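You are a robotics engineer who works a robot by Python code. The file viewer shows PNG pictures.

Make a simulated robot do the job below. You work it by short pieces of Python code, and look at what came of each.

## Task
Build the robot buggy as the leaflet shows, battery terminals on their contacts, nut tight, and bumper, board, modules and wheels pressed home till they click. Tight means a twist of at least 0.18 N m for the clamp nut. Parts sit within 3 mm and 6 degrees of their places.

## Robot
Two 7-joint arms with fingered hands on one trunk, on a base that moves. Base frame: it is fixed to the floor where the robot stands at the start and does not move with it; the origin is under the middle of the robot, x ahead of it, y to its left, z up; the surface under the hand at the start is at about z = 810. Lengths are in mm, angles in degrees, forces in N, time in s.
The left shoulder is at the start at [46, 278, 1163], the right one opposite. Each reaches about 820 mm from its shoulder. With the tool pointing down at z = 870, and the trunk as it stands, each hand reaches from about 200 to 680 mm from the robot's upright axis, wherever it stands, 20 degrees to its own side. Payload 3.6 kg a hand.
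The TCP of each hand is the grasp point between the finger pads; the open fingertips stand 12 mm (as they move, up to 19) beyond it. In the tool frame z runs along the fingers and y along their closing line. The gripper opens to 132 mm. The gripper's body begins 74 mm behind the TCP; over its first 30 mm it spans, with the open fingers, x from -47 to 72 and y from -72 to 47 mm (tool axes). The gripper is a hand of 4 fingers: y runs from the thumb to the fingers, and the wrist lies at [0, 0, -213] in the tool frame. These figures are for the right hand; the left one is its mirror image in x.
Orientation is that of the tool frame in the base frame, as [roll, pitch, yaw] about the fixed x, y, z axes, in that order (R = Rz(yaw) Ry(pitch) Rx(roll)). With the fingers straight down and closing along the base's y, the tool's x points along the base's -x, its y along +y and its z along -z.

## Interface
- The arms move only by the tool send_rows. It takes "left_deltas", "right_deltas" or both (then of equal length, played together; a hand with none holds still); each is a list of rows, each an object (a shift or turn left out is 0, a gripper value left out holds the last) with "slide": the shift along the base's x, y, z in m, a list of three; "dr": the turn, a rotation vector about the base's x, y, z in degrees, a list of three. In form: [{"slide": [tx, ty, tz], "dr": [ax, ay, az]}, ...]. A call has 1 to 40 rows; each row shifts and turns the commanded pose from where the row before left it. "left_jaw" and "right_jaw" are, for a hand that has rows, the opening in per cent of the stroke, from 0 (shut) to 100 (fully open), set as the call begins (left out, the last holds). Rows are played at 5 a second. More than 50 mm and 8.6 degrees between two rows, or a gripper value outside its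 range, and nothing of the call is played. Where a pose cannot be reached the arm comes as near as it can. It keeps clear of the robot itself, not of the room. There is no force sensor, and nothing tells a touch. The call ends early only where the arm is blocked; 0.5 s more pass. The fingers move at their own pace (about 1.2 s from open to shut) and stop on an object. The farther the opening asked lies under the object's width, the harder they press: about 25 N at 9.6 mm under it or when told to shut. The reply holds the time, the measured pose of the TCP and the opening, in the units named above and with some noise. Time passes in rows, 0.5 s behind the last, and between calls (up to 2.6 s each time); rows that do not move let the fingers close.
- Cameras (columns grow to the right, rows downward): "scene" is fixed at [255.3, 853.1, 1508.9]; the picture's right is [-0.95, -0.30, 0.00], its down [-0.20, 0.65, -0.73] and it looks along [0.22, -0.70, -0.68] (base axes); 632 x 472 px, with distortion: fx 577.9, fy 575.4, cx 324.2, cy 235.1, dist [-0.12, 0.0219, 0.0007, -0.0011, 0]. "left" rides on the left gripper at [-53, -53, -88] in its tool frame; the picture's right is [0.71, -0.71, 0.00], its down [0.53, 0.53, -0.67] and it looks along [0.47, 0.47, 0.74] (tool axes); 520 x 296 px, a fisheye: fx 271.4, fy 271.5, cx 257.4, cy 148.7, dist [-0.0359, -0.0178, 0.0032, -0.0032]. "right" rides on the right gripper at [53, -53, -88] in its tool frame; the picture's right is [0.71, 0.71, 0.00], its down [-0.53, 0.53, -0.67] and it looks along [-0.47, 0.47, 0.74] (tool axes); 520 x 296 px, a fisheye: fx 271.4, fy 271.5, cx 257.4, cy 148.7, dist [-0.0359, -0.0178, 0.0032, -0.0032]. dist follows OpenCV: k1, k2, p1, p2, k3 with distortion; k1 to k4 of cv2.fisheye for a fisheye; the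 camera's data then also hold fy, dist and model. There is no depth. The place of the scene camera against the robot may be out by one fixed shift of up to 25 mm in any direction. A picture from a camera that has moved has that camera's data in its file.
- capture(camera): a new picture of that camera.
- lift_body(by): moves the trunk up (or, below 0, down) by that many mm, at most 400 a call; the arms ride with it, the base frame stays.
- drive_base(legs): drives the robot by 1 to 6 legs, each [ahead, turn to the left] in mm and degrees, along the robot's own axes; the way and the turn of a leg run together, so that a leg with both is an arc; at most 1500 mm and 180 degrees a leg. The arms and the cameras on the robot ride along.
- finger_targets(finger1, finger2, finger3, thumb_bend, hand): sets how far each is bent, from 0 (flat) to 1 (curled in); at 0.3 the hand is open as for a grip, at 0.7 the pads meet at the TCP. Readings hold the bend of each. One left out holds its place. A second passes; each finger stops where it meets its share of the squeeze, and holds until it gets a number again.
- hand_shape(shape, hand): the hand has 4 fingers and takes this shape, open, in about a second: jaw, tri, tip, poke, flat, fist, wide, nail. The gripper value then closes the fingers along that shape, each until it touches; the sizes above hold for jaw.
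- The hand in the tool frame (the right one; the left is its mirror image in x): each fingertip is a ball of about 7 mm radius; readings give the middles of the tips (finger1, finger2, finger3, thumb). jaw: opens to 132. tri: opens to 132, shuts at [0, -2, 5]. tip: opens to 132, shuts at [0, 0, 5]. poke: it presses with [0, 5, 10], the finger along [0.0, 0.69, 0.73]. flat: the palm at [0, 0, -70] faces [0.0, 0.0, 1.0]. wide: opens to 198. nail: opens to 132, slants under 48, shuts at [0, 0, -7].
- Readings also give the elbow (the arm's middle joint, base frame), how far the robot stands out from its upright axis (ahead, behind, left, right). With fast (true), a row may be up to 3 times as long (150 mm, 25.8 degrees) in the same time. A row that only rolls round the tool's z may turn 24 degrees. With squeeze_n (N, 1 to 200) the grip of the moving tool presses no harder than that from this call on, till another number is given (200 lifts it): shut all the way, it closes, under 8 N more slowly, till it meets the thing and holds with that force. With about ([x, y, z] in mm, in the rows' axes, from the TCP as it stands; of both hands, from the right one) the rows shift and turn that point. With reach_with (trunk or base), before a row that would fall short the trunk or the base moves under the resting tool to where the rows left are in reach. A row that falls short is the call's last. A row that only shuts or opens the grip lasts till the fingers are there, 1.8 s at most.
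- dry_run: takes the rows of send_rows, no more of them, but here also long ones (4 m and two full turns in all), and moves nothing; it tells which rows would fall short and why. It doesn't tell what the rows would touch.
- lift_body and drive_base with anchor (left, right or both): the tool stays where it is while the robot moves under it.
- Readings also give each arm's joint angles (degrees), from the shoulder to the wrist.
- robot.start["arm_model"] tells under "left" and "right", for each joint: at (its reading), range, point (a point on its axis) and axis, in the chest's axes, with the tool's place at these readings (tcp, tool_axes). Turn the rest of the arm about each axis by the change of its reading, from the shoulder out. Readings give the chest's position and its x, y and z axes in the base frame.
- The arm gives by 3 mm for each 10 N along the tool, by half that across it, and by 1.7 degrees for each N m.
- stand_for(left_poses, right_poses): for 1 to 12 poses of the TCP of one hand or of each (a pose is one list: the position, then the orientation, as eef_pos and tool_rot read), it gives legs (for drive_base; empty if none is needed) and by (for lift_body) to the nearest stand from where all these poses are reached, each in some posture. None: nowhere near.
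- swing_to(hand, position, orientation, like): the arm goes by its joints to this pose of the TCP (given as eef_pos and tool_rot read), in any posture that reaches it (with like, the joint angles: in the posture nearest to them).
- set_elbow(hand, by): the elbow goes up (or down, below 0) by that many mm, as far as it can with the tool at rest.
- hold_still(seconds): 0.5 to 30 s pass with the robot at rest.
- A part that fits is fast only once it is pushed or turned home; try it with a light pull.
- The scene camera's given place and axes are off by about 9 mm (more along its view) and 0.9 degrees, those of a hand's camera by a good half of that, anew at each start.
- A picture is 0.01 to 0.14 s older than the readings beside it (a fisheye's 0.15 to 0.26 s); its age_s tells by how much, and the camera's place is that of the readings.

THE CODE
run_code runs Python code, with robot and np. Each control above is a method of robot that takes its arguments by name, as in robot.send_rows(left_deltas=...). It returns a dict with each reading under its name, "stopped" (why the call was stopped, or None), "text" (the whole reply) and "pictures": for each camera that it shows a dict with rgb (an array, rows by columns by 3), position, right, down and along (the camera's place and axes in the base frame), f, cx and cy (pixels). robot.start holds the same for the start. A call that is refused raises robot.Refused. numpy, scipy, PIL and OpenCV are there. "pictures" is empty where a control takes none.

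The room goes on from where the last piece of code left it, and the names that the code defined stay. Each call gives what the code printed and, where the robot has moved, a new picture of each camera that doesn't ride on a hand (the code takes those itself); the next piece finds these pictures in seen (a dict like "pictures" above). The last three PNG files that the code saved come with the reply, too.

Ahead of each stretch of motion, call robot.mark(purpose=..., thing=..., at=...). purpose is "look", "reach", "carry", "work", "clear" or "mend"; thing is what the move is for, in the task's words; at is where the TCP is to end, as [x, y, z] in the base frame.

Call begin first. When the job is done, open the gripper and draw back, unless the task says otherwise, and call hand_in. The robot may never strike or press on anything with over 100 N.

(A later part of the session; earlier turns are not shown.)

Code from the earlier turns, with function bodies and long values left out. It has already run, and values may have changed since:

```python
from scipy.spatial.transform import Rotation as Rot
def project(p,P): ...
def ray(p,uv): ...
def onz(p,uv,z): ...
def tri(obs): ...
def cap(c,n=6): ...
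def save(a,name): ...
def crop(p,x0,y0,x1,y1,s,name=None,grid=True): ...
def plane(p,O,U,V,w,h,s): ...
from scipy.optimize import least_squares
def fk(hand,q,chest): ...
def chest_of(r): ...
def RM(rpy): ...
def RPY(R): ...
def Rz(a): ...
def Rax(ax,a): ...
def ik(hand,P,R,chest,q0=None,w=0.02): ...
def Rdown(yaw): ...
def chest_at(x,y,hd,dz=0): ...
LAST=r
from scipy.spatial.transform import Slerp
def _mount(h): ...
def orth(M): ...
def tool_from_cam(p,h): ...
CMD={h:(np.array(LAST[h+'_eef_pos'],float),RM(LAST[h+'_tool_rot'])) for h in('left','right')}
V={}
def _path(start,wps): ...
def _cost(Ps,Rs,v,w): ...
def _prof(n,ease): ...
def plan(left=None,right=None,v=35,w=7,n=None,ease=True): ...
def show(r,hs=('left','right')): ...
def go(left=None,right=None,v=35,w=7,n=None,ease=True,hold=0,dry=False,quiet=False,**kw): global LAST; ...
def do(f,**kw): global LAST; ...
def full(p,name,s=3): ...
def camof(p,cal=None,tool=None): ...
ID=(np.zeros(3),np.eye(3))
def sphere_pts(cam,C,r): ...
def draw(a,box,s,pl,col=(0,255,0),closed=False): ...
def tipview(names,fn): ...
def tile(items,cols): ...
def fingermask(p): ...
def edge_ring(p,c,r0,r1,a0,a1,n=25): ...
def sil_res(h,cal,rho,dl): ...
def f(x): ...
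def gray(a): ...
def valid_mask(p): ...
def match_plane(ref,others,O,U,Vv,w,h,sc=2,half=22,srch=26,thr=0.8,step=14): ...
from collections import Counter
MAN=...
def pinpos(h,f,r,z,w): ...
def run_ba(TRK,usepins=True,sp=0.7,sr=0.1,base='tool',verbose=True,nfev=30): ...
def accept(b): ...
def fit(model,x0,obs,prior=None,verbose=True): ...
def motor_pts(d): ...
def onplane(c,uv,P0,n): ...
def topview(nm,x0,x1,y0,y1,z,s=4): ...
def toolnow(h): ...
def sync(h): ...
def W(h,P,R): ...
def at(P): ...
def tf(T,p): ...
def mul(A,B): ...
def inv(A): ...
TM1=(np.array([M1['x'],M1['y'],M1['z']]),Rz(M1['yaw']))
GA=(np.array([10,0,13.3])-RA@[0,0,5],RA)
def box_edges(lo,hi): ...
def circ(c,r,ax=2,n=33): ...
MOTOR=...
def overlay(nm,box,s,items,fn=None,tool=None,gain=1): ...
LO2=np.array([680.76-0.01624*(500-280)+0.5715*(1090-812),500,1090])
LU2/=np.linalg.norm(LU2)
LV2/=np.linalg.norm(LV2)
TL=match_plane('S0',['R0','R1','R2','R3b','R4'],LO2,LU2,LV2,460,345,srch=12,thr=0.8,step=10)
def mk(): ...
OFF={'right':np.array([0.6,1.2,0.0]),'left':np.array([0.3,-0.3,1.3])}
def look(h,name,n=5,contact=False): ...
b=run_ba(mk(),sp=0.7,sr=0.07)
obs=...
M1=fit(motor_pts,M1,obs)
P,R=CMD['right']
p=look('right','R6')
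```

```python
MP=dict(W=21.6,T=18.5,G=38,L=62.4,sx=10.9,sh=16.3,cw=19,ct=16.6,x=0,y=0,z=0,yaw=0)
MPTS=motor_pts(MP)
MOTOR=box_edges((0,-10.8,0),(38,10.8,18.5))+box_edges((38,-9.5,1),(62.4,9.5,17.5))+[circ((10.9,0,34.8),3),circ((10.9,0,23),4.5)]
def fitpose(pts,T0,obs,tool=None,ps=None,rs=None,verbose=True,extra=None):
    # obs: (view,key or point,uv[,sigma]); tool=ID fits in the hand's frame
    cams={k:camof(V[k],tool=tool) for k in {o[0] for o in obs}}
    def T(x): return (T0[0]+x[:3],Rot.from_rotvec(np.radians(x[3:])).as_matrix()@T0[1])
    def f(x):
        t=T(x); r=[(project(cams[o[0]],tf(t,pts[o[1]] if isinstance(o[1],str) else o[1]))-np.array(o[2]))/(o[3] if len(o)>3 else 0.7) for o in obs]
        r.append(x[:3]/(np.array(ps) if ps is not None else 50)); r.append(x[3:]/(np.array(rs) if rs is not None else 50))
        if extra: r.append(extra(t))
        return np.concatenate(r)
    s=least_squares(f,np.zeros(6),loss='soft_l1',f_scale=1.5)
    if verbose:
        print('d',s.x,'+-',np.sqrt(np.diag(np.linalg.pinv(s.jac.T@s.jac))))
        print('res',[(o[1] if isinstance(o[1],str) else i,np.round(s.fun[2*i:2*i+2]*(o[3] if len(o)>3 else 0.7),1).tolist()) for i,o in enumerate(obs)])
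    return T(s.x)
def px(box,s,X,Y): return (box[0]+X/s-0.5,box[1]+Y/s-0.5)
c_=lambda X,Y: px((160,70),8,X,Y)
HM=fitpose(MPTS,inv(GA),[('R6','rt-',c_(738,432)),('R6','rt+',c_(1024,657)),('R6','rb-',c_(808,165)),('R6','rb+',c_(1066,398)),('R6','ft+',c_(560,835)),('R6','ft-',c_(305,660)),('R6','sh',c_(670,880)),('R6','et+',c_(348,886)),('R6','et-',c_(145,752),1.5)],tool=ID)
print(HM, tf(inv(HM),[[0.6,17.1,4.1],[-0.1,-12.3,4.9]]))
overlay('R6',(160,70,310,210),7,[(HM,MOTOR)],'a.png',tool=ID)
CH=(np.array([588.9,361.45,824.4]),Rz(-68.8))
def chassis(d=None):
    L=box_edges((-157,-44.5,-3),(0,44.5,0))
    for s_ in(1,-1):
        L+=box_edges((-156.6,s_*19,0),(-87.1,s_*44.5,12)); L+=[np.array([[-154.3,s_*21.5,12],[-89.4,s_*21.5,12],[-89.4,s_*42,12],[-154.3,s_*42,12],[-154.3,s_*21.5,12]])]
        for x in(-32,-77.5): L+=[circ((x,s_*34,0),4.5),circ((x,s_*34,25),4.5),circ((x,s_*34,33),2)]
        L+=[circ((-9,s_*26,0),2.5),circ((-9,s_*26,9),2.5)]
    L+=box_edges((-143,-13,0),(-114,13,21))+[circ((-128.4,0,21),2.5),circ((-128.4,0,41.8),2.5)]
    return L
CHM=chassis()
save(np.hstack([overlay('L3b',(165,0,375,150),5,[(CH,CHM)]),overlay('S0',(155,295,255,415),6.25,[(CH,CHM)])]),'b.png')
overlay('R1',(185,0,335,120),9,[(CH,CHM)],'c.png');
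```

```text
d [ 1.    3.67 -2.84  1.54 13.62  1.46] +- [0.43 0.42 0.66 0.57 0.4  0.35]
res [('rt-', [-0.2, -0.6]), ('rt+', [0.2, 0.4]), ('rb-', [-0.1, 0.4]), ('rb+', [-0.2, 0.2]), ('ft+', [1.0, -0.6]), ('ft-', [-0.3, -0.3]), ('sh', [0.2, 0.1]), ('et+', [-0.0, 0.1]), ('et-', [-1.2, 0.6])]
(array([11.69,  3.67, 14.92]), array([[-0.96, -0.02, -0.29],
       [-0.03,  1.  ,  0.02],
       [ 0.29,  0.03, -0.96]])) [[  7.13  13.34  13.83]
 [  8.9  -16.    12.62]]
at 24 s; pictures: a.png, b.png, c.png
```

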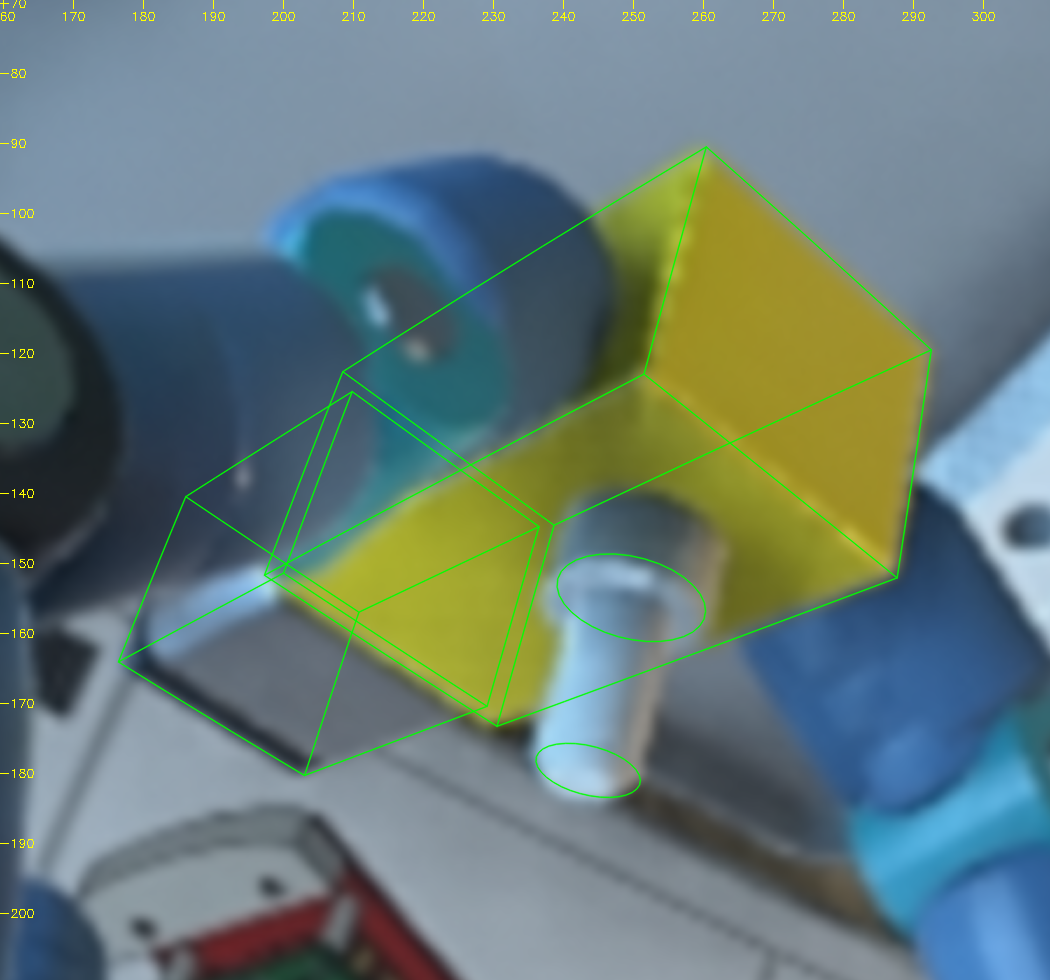

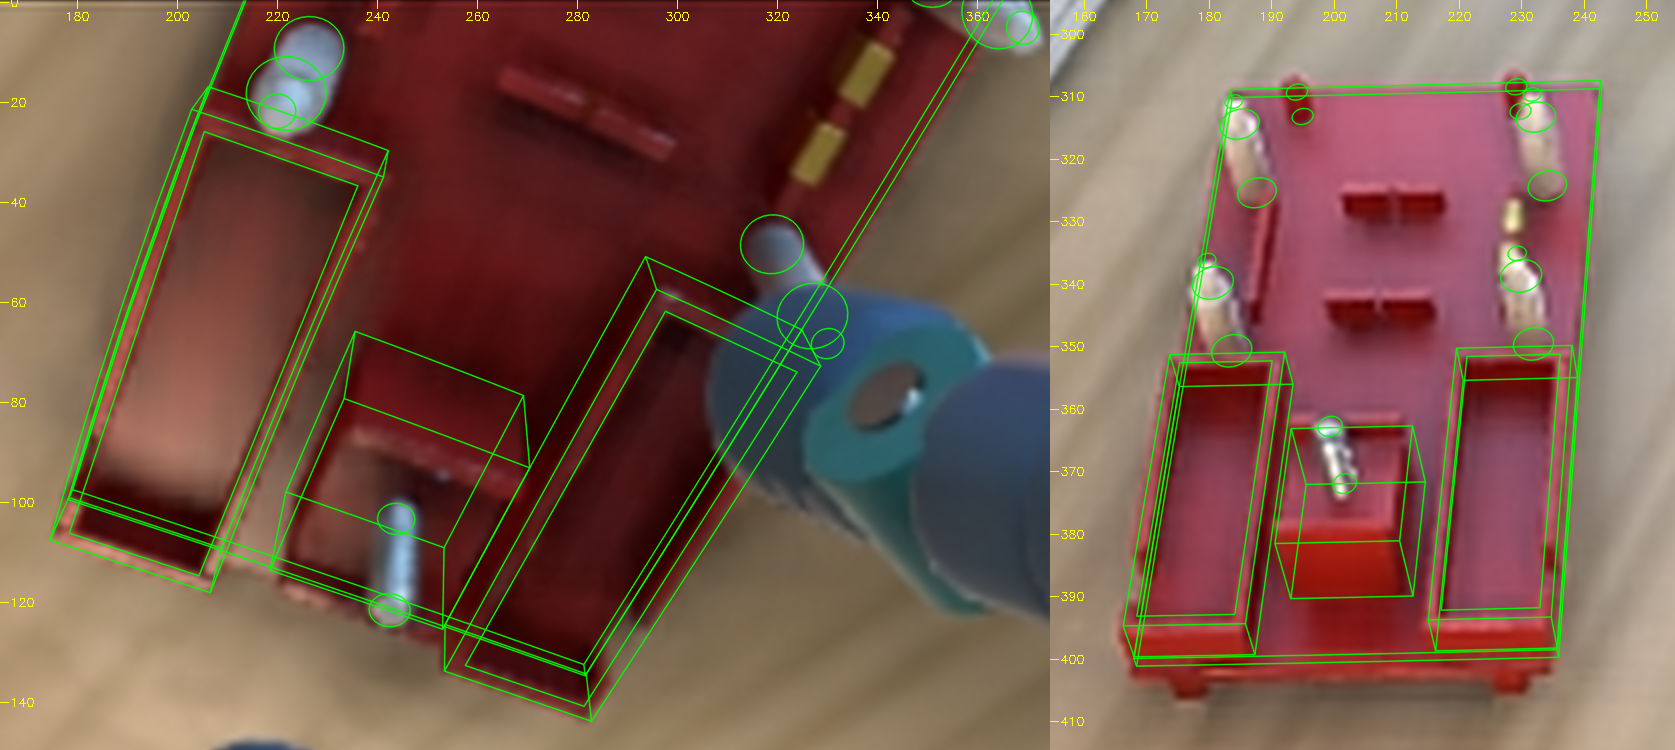

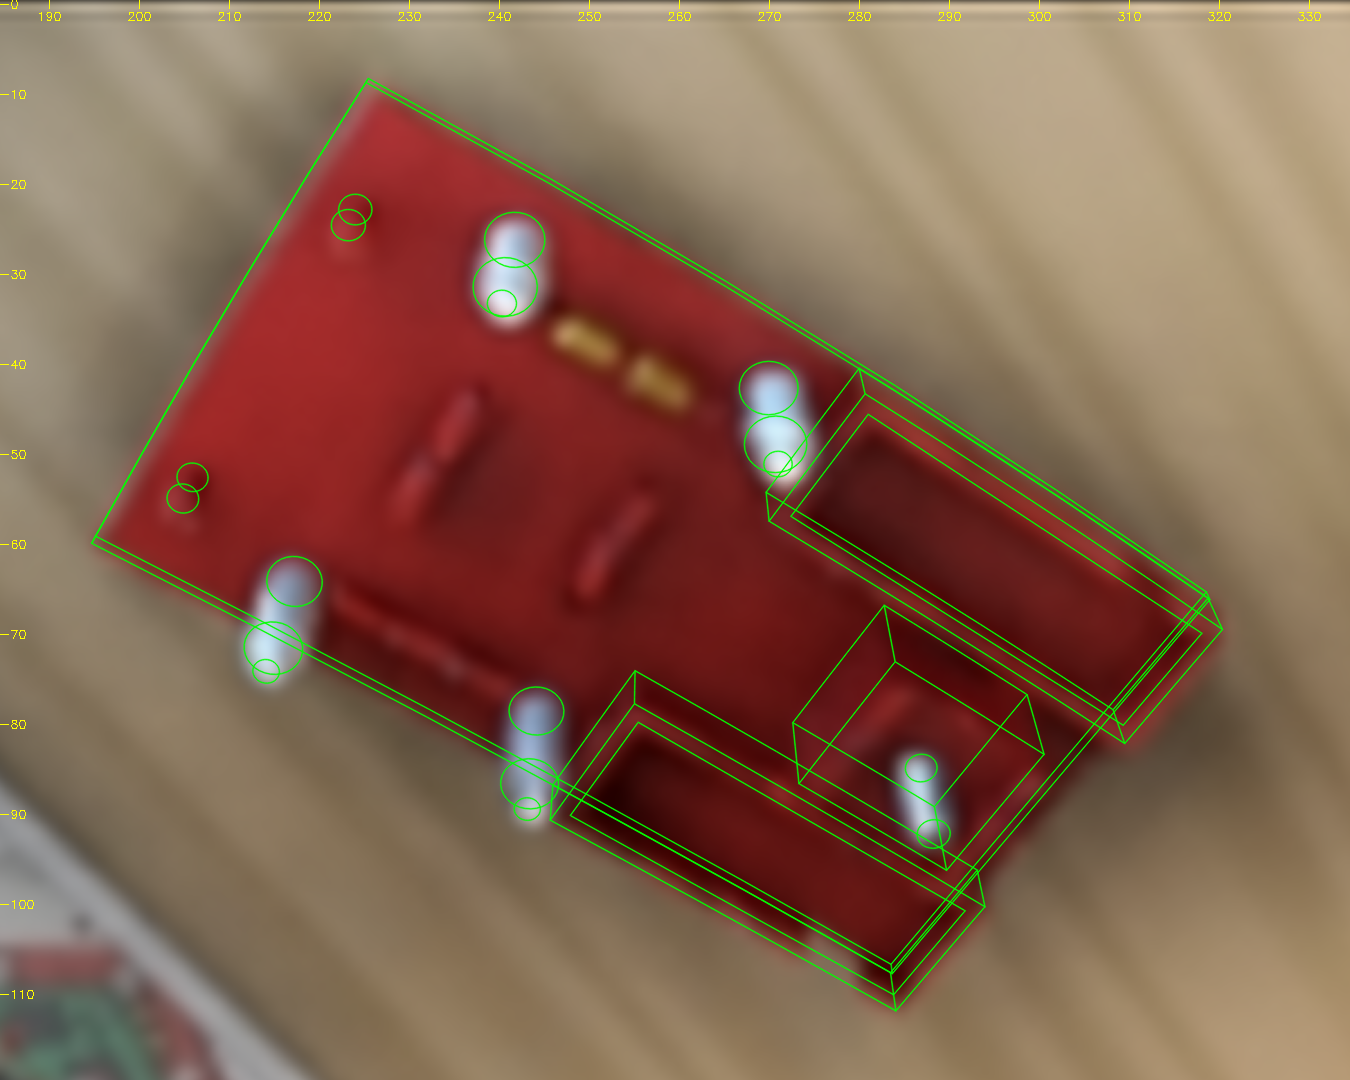

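```python
def qnow(h): return np.array(LAST[h+'_joint angles'],float)
def simq(h,wps,v=35,w=7,show_all=False):
    _,po=plan(**{h:wps},v=v,w=w); q=qnow(h); ch=chest_of(LAST); worst=0; qs=[]
    for P,R in zip(*po[h]):
        q,e=ik(h,P,R,ch,q,w=0.05); worst=max(worst,e); qs.append(q)
    qs=np.array(qs); print(h,'end q',q.round(0),'worst',round(worst,1),'min',qs.min(0).round(0),'max',qs.max(0).round(0),'elbow',fk(h,q,ch)[2][3].round(0))
def cols(x,y,z): return np.array([x,y,z],float).T
TH=(np.array([490,350,925.]),Rz(0)@Rax([1,0,0],65))
RB=cols([-1,0,0],[0,0,-1],[0,-1,0]); print(np.linalg.det(RB))
GB=(np.array([49.5,3.0,9.25])-RB@[0,0,5],RB)
TA=mul(TH,inv(HM)); TB=mul(TH,GB); TBp=mul(TH,(GB[0]+[0,50,0],RB))
print(TA[0],RPY(TA[1]),TB[0],RPY(TB[1]),TBp[0])
wr=[W('right',(TA[0]+CMD['right'][0])/2+[0,0,25],Slerp([0,1],Rot.from_matrix([CMD['right'][1],TA[1]]))(0.5).as_matrix()),W('right',*TA)]; wl=[W('left',*TBp)]
simq('right',wr); simq('left',wl+[W('left',*TB)])
go(left=wl,right=wr,dry=True)
go(left=wl+[W('left',*TB)],right=wr,dry=True);
```

```text
1.0
[497.04 332.46 928.92] [112.44   8.11 165.37] [539.5  345.   936.16] [-155.    0. -180.] [539.5  366.13 981.48]
right end q [ 33.  46. -50. 128.  39. -35.   7.] worst 0.0 min [ 33.  46. -67. 108.  39. -85.  -9.] max [ 69.  58. -50. 129.  79. -35.   8.] elbow [ 369. -135.  969.]
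left end q [ 76.  28. -64.  90. -90.  73. -26.] worst 0.0 min [ 76.  28. -72.  88. -93.  73. -28.] max [ 82.  33. -62.  92. -87.  86. -26.] elbow [ 391.  683. 1107.]
12 rows; every row is in reach
left fingertips at the last pose, as now bent (base frame): [[635.0, 370.0, 990.0], [539.0, 391.0, 965.0], [447.0, 369.0, 988.0], [539.0, 337.0, 990.0]]
right fingertips at the last pose, as now bent (base frame): [[425.0, 354.0, 918.0], [498.0, 342.0, 944.0], [571.0, 316.0, 939.0], [499.0, 331.0, 917.0]]
12 rows; every row is in reach
left fingertips at the last pose, as now bent (base frame): [[635.0, 349.0, 945.0], [539.0, 370.0, 920.0], [447.0, 348.0, 943.0], [539.0, 316.0, 945.0]]
right fingertips at the last pose, as now bent (base frame): [[425.0, 354.0, 918.0], [498.0, 342.0, 944.0], [571.0, 316.0, 939.0], [499.0, 331.0, 917.0]]
at 24 s; pictures: scene
```

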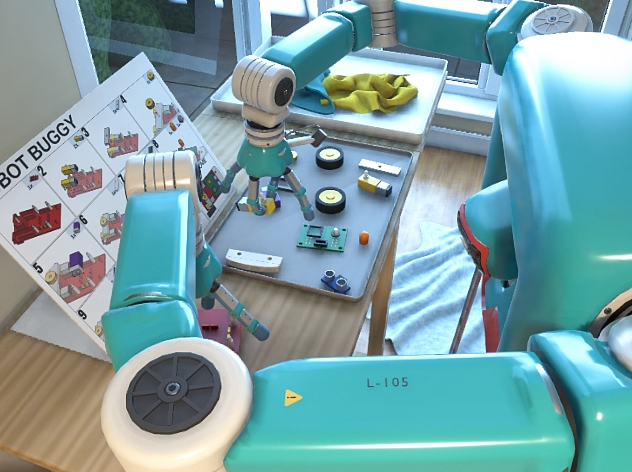

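```python
TH=(np.array([490,350,940.]),Rz(3)@Rax([1,0,0],65))
TA=mul(TH,inv(HM)); TB=mul(TH,GB); TBp=mul(TH,(GB[0]+[0,45,0],RB))
wr=[W('right',(TA[0]+CMD['right'][0])/2+[0,0,20],Slerp([0,1],Rot.from_matrix([CMD['right'][1],TA[1]]))(0.55).as_matrix()),W('right',*TA)]; wl=[W('left',*TBp)]
robot.mark(purpose='carry',thing='motor',at=at(TA[0]))
go(left=wl,right=wr,squeeze_n=25,hold=1); print(LAST['right_fingertips'],LAST['right_elbow'],LAST['clock'])
full(look('right','R7'),'a.png'); full(look('left','L7'),'b.png')
```

```text
left: pos [538.7 367.1 992.7] err [0.3  0.21 2.06] rot err [ 0.39  0.22 -0.1 ] open 46.3 bend [0.06, 0.56, 0.09, 0.56] q [80.2, 33.4, -60.6, 93.7, -86.0, 77.0, -22.0]
right: pos [498.7 330.9 945.7] err [ 1.35 -0.75  1.78] rot err [ 0.12 -0.12 -0.05] open 18.5 bend [0.27, 0.65, 0.28, 0.66] q [36.6, 48.7, -50.9, 128.0, 46.2, -33.4, 4.6]
[[76.2, 0.7, 4.2], [0.1, 15.4, 3.9], [-75.2, -0.4, 3.8], [-0.1, -12.3, 4.9]] [385.3, -137.8, 985.8] 26.9
at 27 s; pictures: scene, a.png, b.png
```

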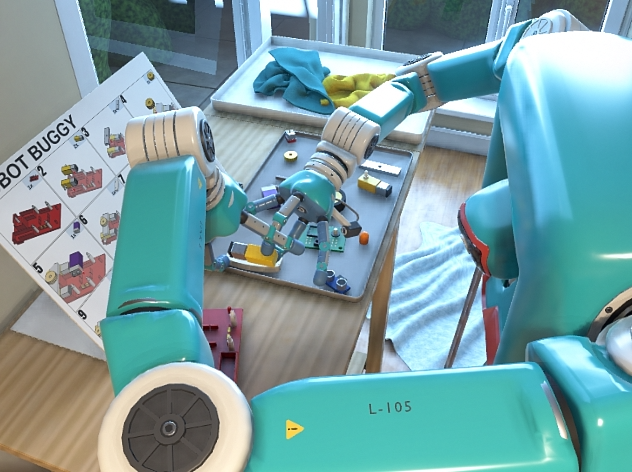

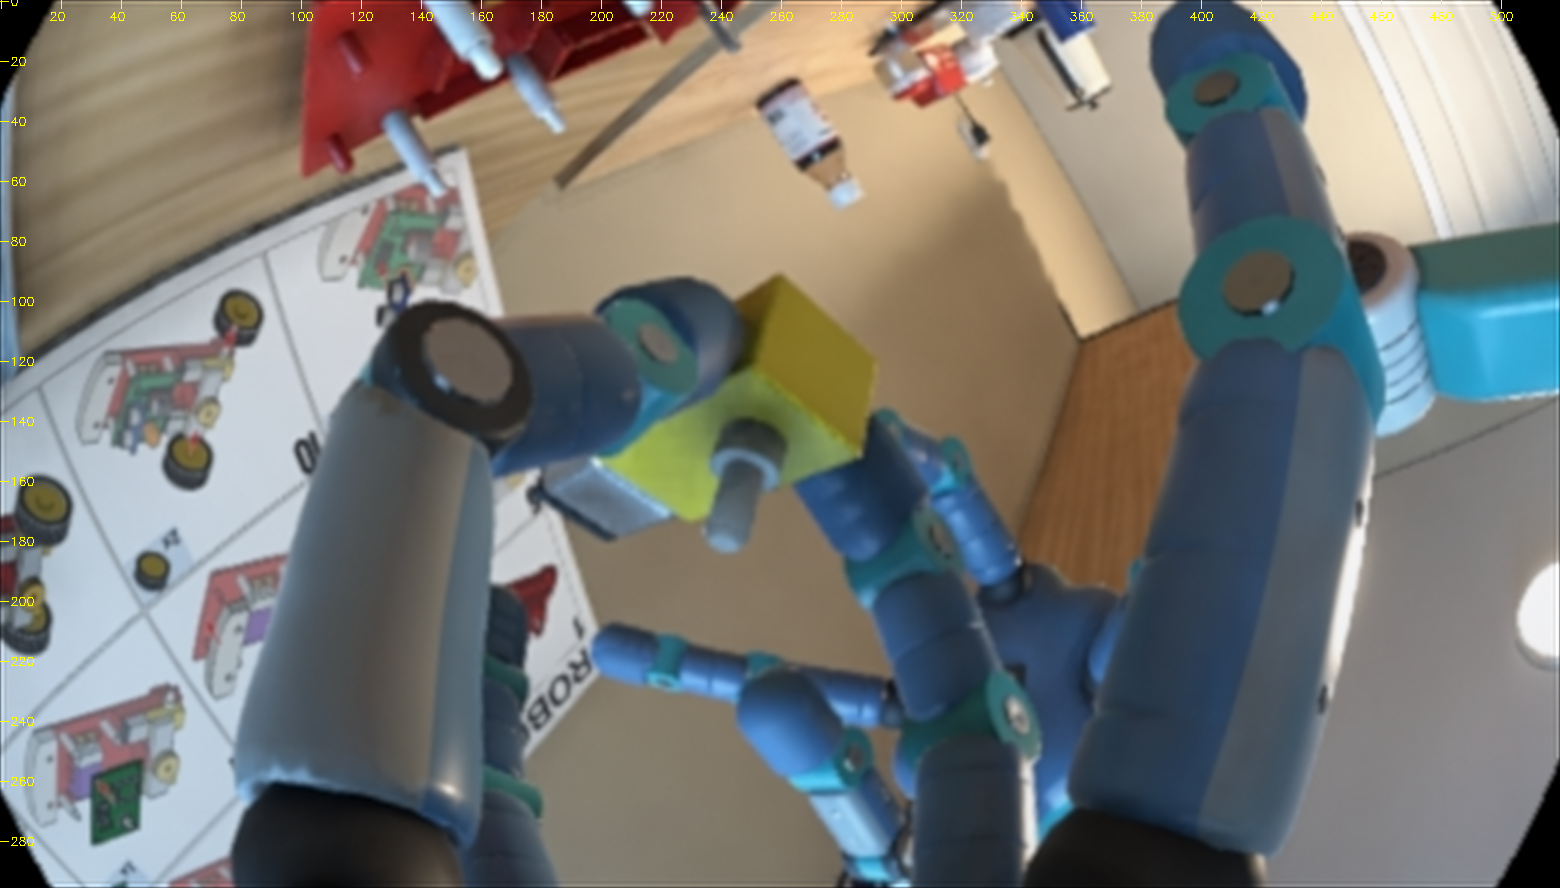

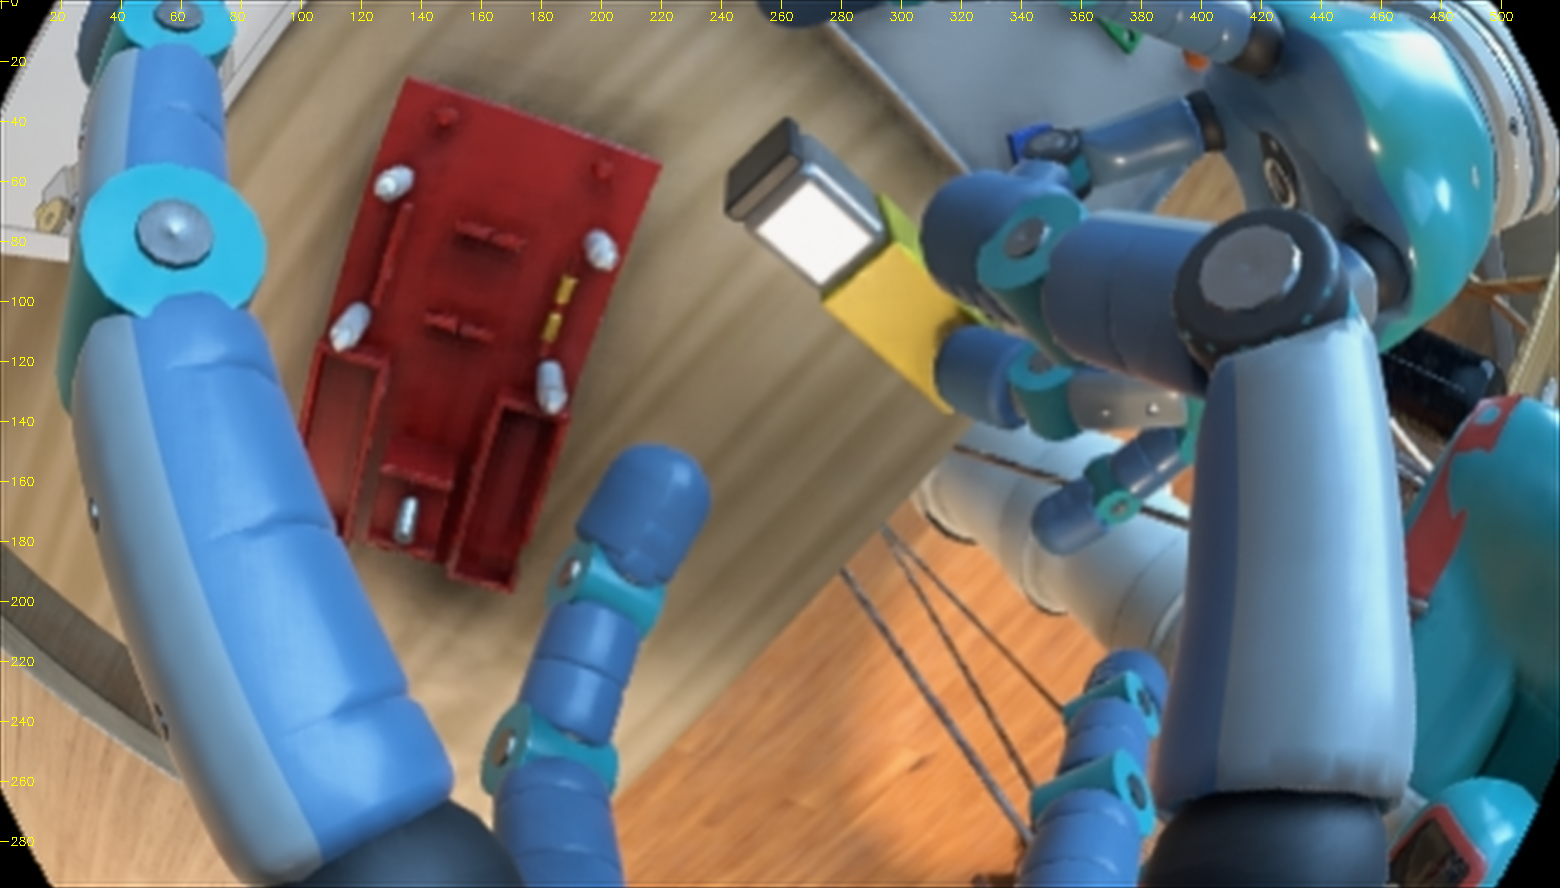

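```python
crop(V['L7'],90,15,240,205,7,'a.png'); crop(V['R7'],90,0,270,80,9,'b.png')
TM=mul(V['R7']['tool'],HM)
save(np.hstack([overlay('L7',(230,25,340,150),7,[(TM,MOTOR)]),overlay('R7',(170,80,300,205),7,[(TM,MOTOR)])]),'c.png')
```

```text
at 27 s; pictures: a.png, b.png, c.png
```

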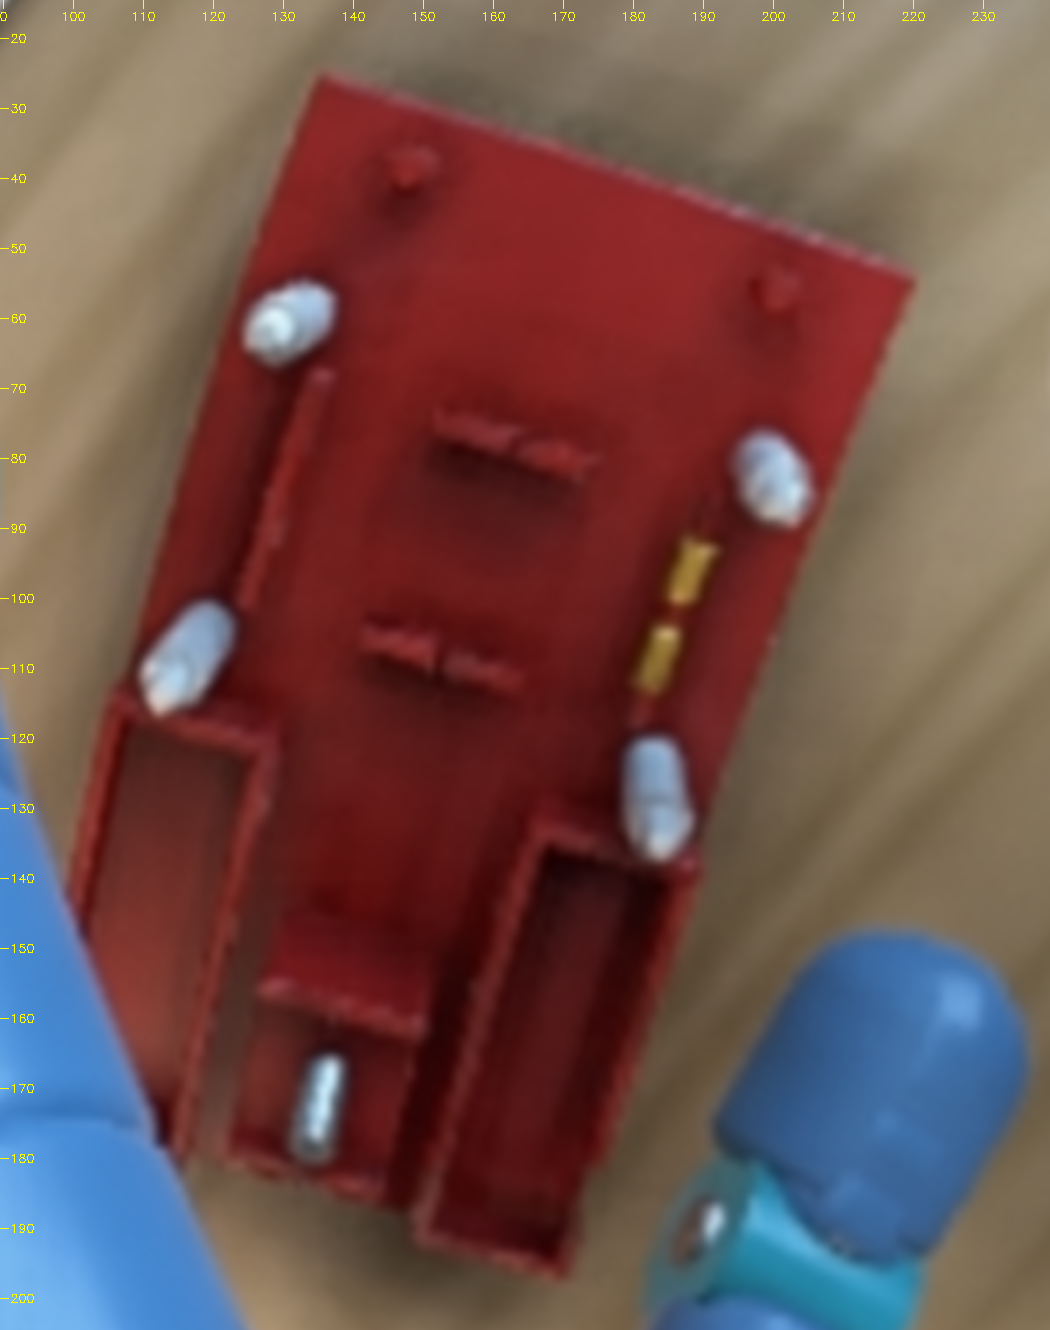

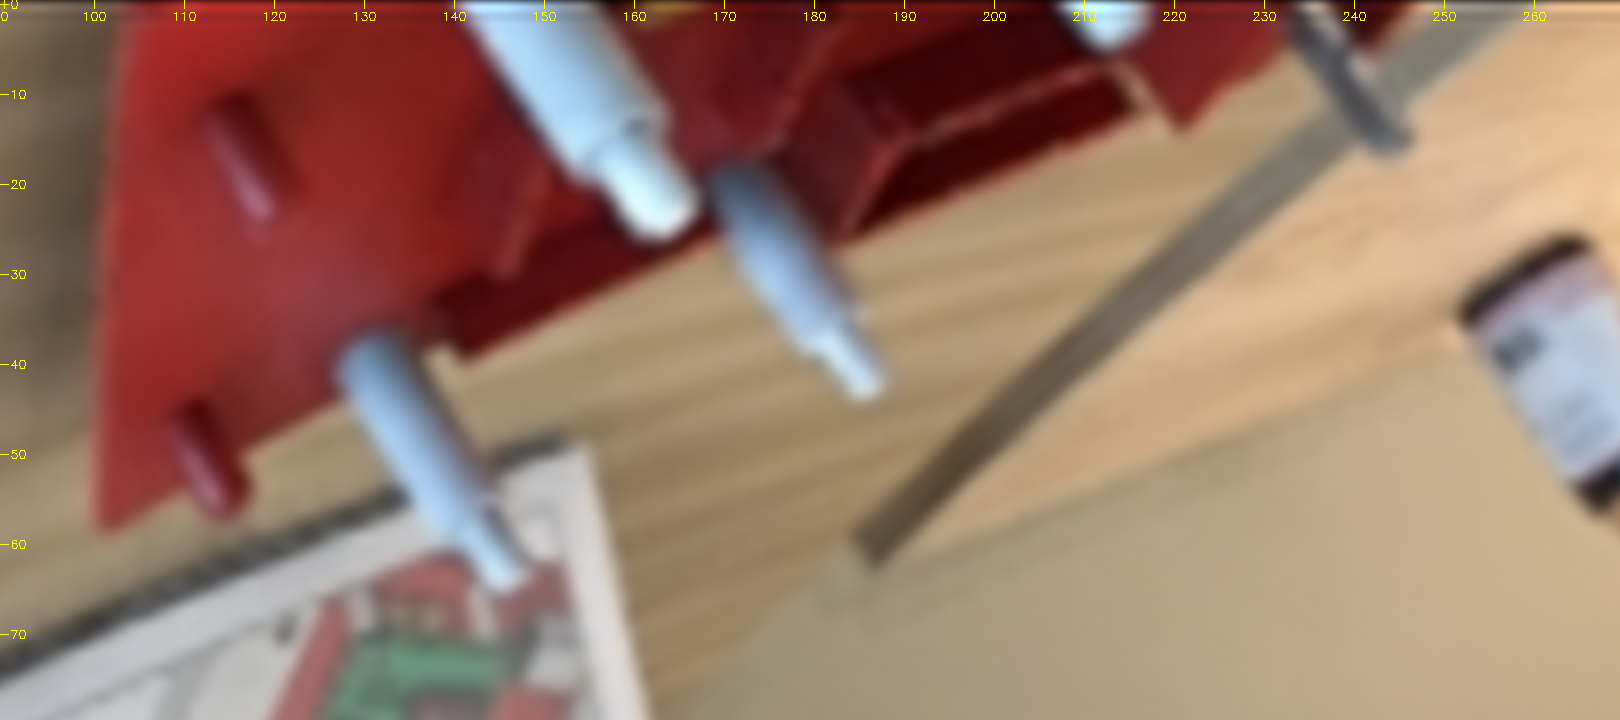

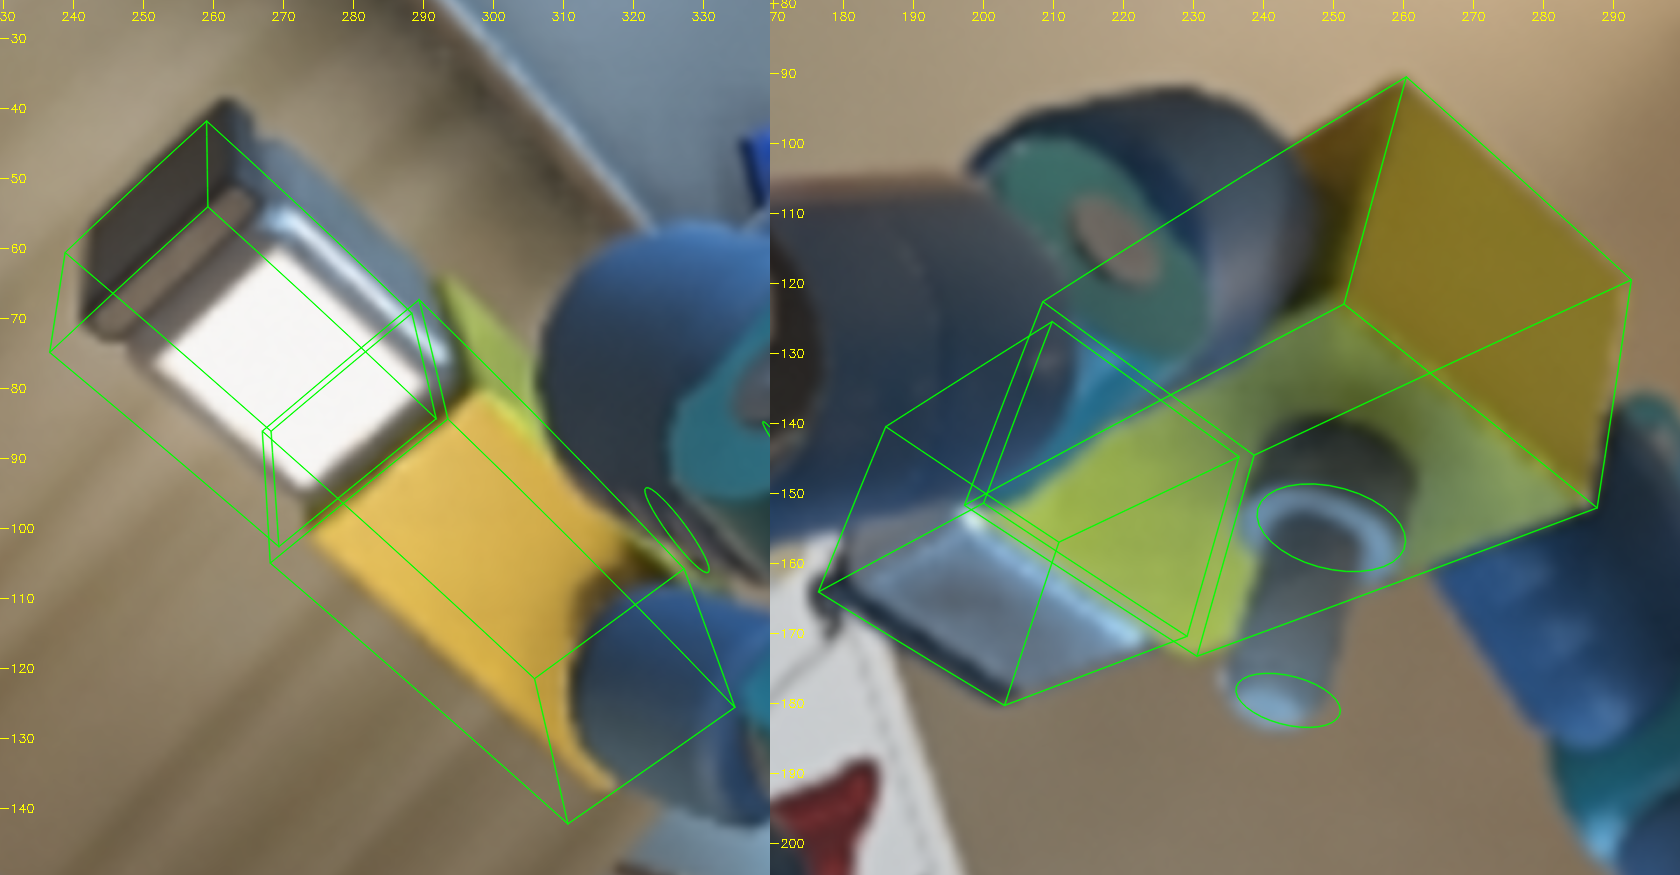

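```python
for k,uv in dict(pFL=(135.2,24.8),pFR=(220.5,54.8),FL=(128.4,61.9),FR=(202.4,86.6),RL=(112.8,113.4),RR=(183.8,134.2),stud=(134.2,178.4),lfo=(105.2,114.1),lfi=(129.2,120.2),rfi=(165.9,131.6),rri=(148.1,191.6),rro=(170.9,197.1)).items(): MAN[k]['L7']=uv
for k,uv in dict(pFL=(100.3,59.2),FL=(145.9,63.9),FR=(163.1,24.2),RL=(185.9,42.8),RR=(213,3.4),stud=(244.5,15.6)).items(): MAN[k]['R7']=uv
TL=match_plane('S0',['R0','R1','R2','R3b','R4','R6','R7'],LO2,LU2,LV2,460,345,srch=16,thr=0.8,step=10)
print(len(TL),Counter(k for X,o in TL for k in o))
b=run_ba(mk(),sp=0.7,sr=0.07); accept(b)
for k,X in b['X'].items(): print(k,X,tf(inv(CH),X))
TM=mul(V['R7']['tool2'],HM)
save(np.hstack([overlay('L7',(230,25,340,150),7,[(TM,MOTOR)]),overlay('R7',(170,80,300,205),7,[(TM,MOTOR)])]),'c.png')
```

```text
208 Counter({'S0': 208, 'R1': 122, 'R2': 121, 'R0': 93, 'R7': 68, 'R6': 38, 'R3b': 35, 'R4': 7})
right [-1.12  4.26  0.5  -0.03 -0.11 -0.03] +- [0.38 0.35 0.67 0.09 0.08 0.06]
left [ 3.49  9.04  2.97  0.09 -0.06  0.21] +- [0.49 0.4  0.72 0.17 0.17 0.11]
scene [ -2.36 -13.48 -19.52  -0.4    0.24   1.3 ] +- [1.47 1.56 1.59 0.1  0.11 0.08]
leaf [678.71  -0.02   0.58] pins [ 68.2  -16.02   6.9   58.22 -41.59   6.94   7.25  73.25   1.96] pin rms 0.3710836356687121
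L0 1 med 0.14 [-0.08  0.08  0.08  0.01  0.01  0.  ]
L2 1 med 0.14 [ 0.03 -0.11 -0.06 -0.01 -0.    0.  ]
L3 11 med 0.20 [-0.68  0.31  0.8   0.02  0.02  0.01]
L7 12 med 0.24 [ 0.47  0.5  -0.23  0.01 -0.01  0.01]
R0 99 med 0.05 [-0.2  -0.13  1.08  0.03 -0.03 -0.  ]
R1 133 med 0.03 [ 0.39 -1.3  -0.43  0.07 -0.01 -0.07]
R2 131 med 0.03 [-0.43  0.51 -0.03  0.06 -0.02  0.02]
R3 7 med 0.13 [-0.25  0.17 -0.25  0.    0.   -0.01]
R3b 35 med 0.02 [-0.09  0.3  -0.16  0.05  0.   -0.03]
R4 13 med 0.05 [ 0.17  0.42  0.98 -0.02 -0.    0.05]
R6 38 med 0.03 [ 0.2  -0.74 -1.52 -0.02  0.03 -0.04]
R7 74 med 0.04 [ 0.47  0.02 -0.21 -0.21 -0.01  0.05]
S0 228 med 0.04 
leaf [783.5  258.03 992.67] [166.79 144.04 168.27]
stud [541.89 481.53 867.27] [-128.96   -0.41   42.87]
FL [608.18 403.24 858.3 ] [-31.99  33.08  33.9 ]
FR [544.56 379.43 858.73] [-32.8  -34.83  34.33]
RL [591.6  446.09 857.91] [-77.94  33.12  33.51]
RR [528.62 422.5  857.7 ] [-78.72 -34.12  33.3 ]
pFL [629.02 377.59 826.48] [-0.53 43.24  2.08]
pFR [545.89 345.99 825.9 ] [ -1.14 -45.69   1.5 ]
lfo [598.05 458.9  837.98] [-87.55  43.78  13.58]
lfi [574.55 449.6  837.46] [-87.37  18.5   13.06]
lro [573.06 523.23 838.34] [-156.56   43.74   13.94]
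lri [549.68 513.86 837.69] [-156.28   18.55   13.29]
rfi [539.03 436.08 837.51] [-87.61 -19.51  13.11]
rri [514.34 501.21 837.8 ] [-157.27  -18.97   13.4 ]
rro [490.02 492.22 836.79] [-157.68  -44.9    12.39]
bh1 [549.01 236.07 827.92] [102.47 -82.53   3.52]
bh2 [600.8  241.98 827.53] [115.68 -32.11   3.13]
m1shaft [592.46 158.84 849.31] [190.19 -69.95  24.91]
tcorner [370.19 642.01 810.79] [-340.66 -102.46  -13.61]
bdhole [518.12 177.2  819.23] [ 146.19 -132.61   -5.17]
m1a [580.73 149.11 834.16] [195.02 -84.41   9.76]
m1b [581.93 170.21 834.11] [175.78 -75.66   9.71]
m1c [579.62 148.49 818.19] [195.19 -85.66  -6.21]
at 27 s; pictures: c.png
```

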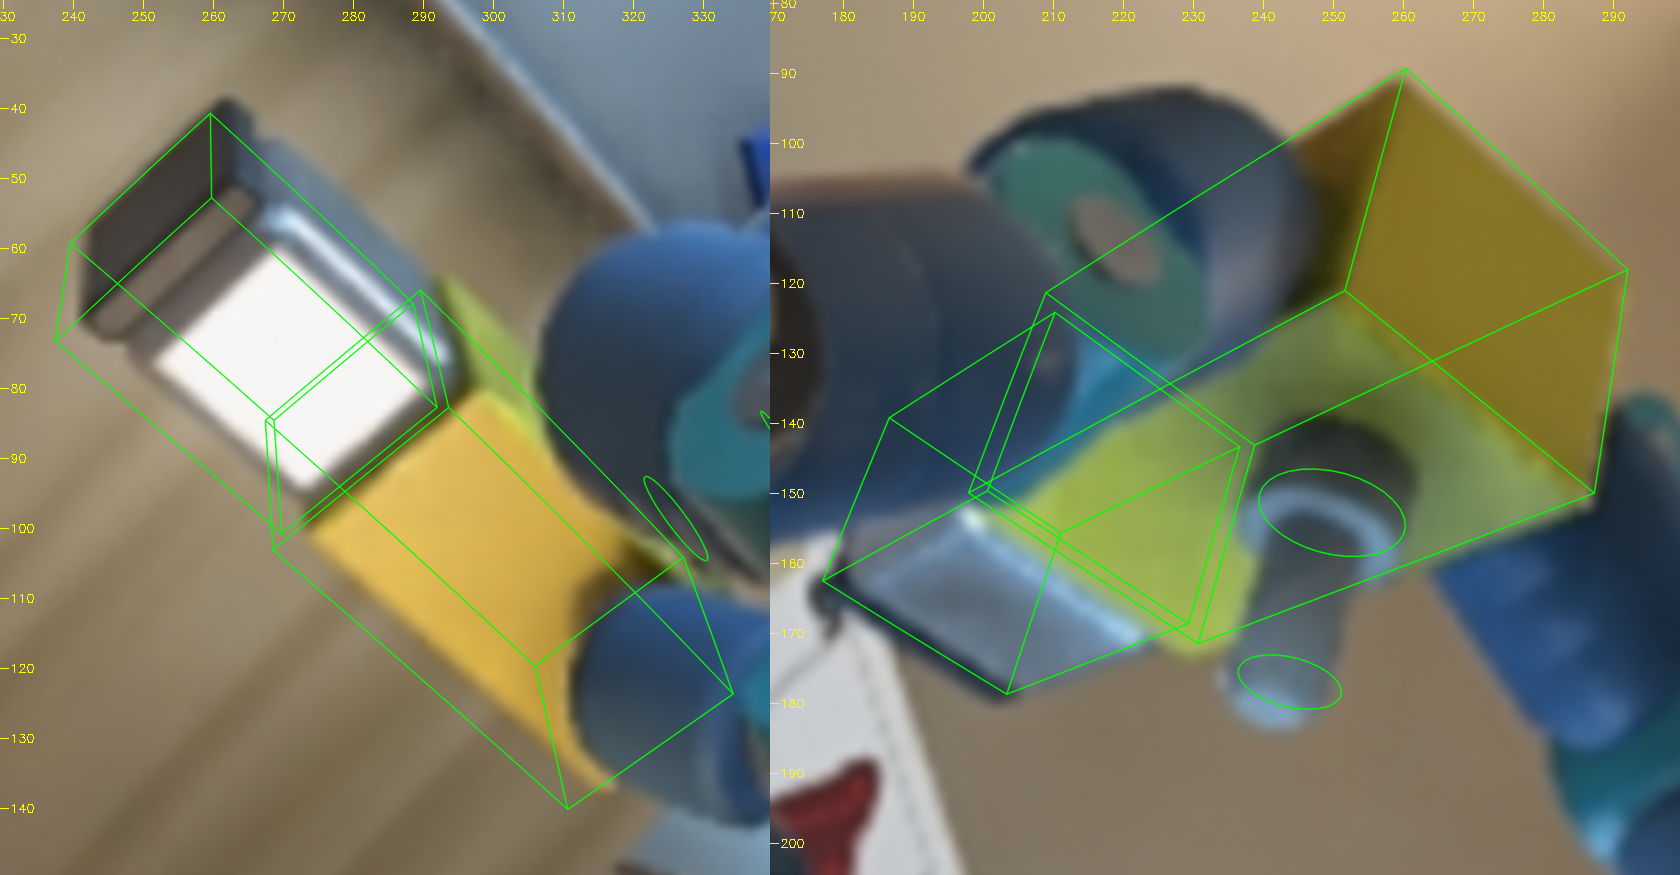

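```python
o7=[('L7','ft+',(298.8,79.5)),('L7','fb+',(273.5,100.6)),('L7','rb+',(316.9,137.6)),('L7','ft-',(293.1,63.4)),('L7','et-',(262.5,37.5),1.5),('L7','eb+',(241,72),1.5),
('R7','rb-',(259.5,90.2)),('R7','rb+',(291.6,119.5)),('R7','rt+',(286.9,152.1)),('R7','ft+',(230.2,173.8)),('R7','sh',(241.2,180.9)),('R7','rt-',(250.9,123.1)),('R7','et+',(202.5,180),1.2)]
TM=fitpose(MPTS,TM,o7)
print(TM[0]-TH[0],np.degrees(Rot.from_matrix(TM[1]@TH[1].T).as_rotvec()))
GB=(np.array([49.5,2.0,9.25])-RB@[0,0,4],RB)
TB=mul(TM,GB)
robot.mark(purpose='reach',thing='motor',at=at(TB[0]))
go(left=[W('left',TB[0]+TM[1]@[0,20,0],TB[1]),W('left',*TB)],v=14,hold=1)
p=look('left','L8'); look('right','R8')
save(np.hstack([overlay('L8',(170,70,370,230),5,[(TM,MOTOR)]),overlay('R8',(130,70,310,230),5,[(TM,MOTOR)])]),'c.png')
print(LAST['left_fingertips'],tf(mul(inv(TM),p['tool']),p['tips']))
```

```text
d [-1.37 -3.24 -0.03  0.22  0.08  0.66] +- [0.27 0.32 0.2  0.54 0.43 0.4 ]
res [('ft+', [-0.3, 0.9]), ('fb+', [0.1, 0.4]), ('rb+', [-1.5, -0.0]), ('ft-', [0.6, 0.6]), ('et-', [1.4, 1.5]), ('eb+', [1.5, -0.4]), ('rb-', [-0.1, -0.0]), ('rb+', [0.5, 0.2]), ('rt+', [-0.2, 0.7]), ('ft+', [-0.9, -0.1]), ('sh', [0.3, -0.2]), ('rt-', [-1.1, 0.1]), ('et+', [-0.6, 0.5])]
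[-0.94 -3.25 -0.05] [0.17 0.03 0.61]
left: pos [539.2 344.6 948.9] err [0.67 0.29 0.94] rot err [ 0.13  0.08 -0.21] open 46.3 bend [0.06, 0.56, 0.09, 0.56] q [77.8, 29.1, -64.0, 91.7, -90.5, 73.1, -21.0]
[[-95.9, -0.1, -10.3], [0.4, 29.3, 4.4], [92.2, -0.4, -6.3], [0.0, -29.9, 5.1]] [[145.52  16.11   9.63]
 [ 49.28   1.54 -20.03]
 [-42.59  12.32   9.45]
 [ 49.53   0.8   39.17]]
at 29 s; pictures: scene, c.png
```

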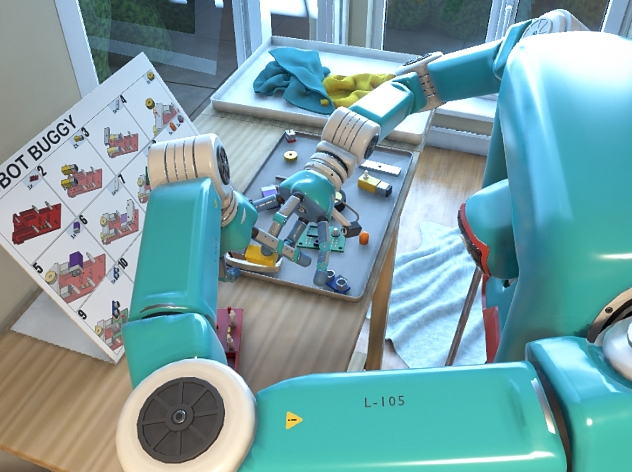

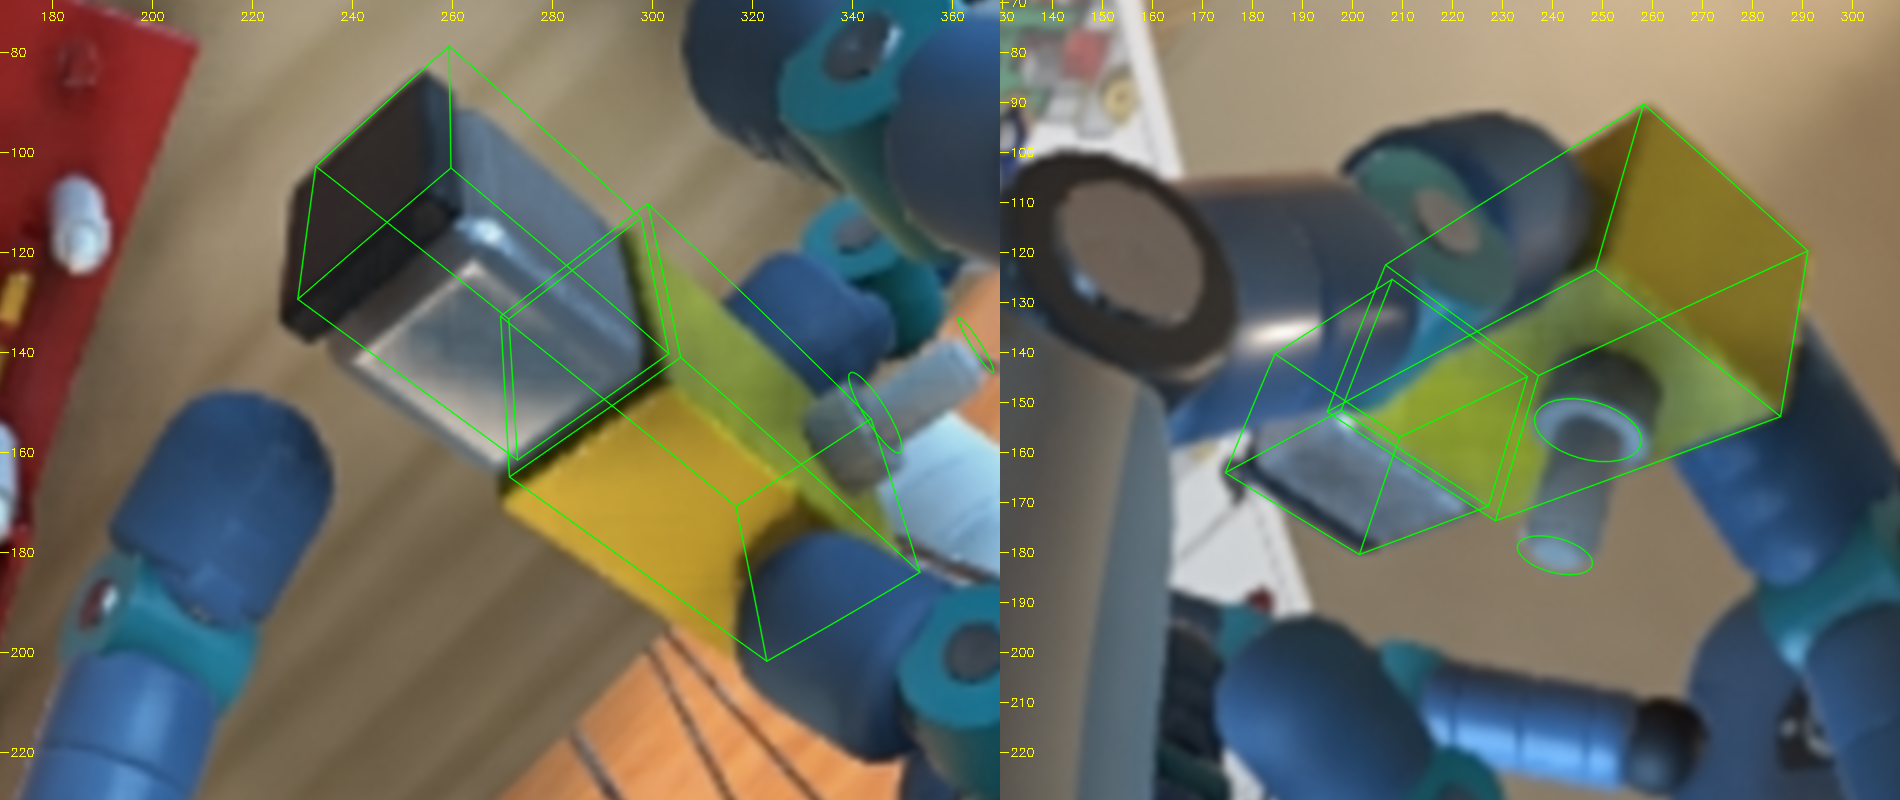

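```python
for k in('L7','L8','R7','R8'):
    p=V[k]; print(k,'cam-cmd',p['camtool'][0]-p['cmd'],'read-cmd',p['read'][0]-p['cmd'],'rot',np.degrees(Rot.from_matrix(p['camtool'][1]@p['cmdR'].T).as_rotvec()))
a=crop(V['L8'],70,20,230,230,6); c=camof(V['L8'])
for k,X in b['X'].items():
    if k!='leaf': draw(a,(70,20),6,[project(c,X)])
save(a,'a.png'); full(V['L8'],'b.png')
```

```text
L7 cam-cmd [-0.12 -0.54  2.32] read-cmd [0.3  0.21 2.06] rot [ 0.28  0.08 -0.1 ]
L8 cam-cmd [ 0.74 -0.51  1.05] read-cmd [0.67 0.29 0.94] rot [ 0.04  0.   -0.16]
R7 cam-cmd [0.34 1.1  0.87] read-cmd [ 1.35 -0.75  1.78] rot [ 0.15 -0.03 -0.1 ]
R8 cam-cmd [0.21 1.07 0.69] read-cmd [ 1.25 -0.75  1.58] rot [ 0.06 -0.01 -0.07]
at 29 s; pictures: a.png, b.png
```

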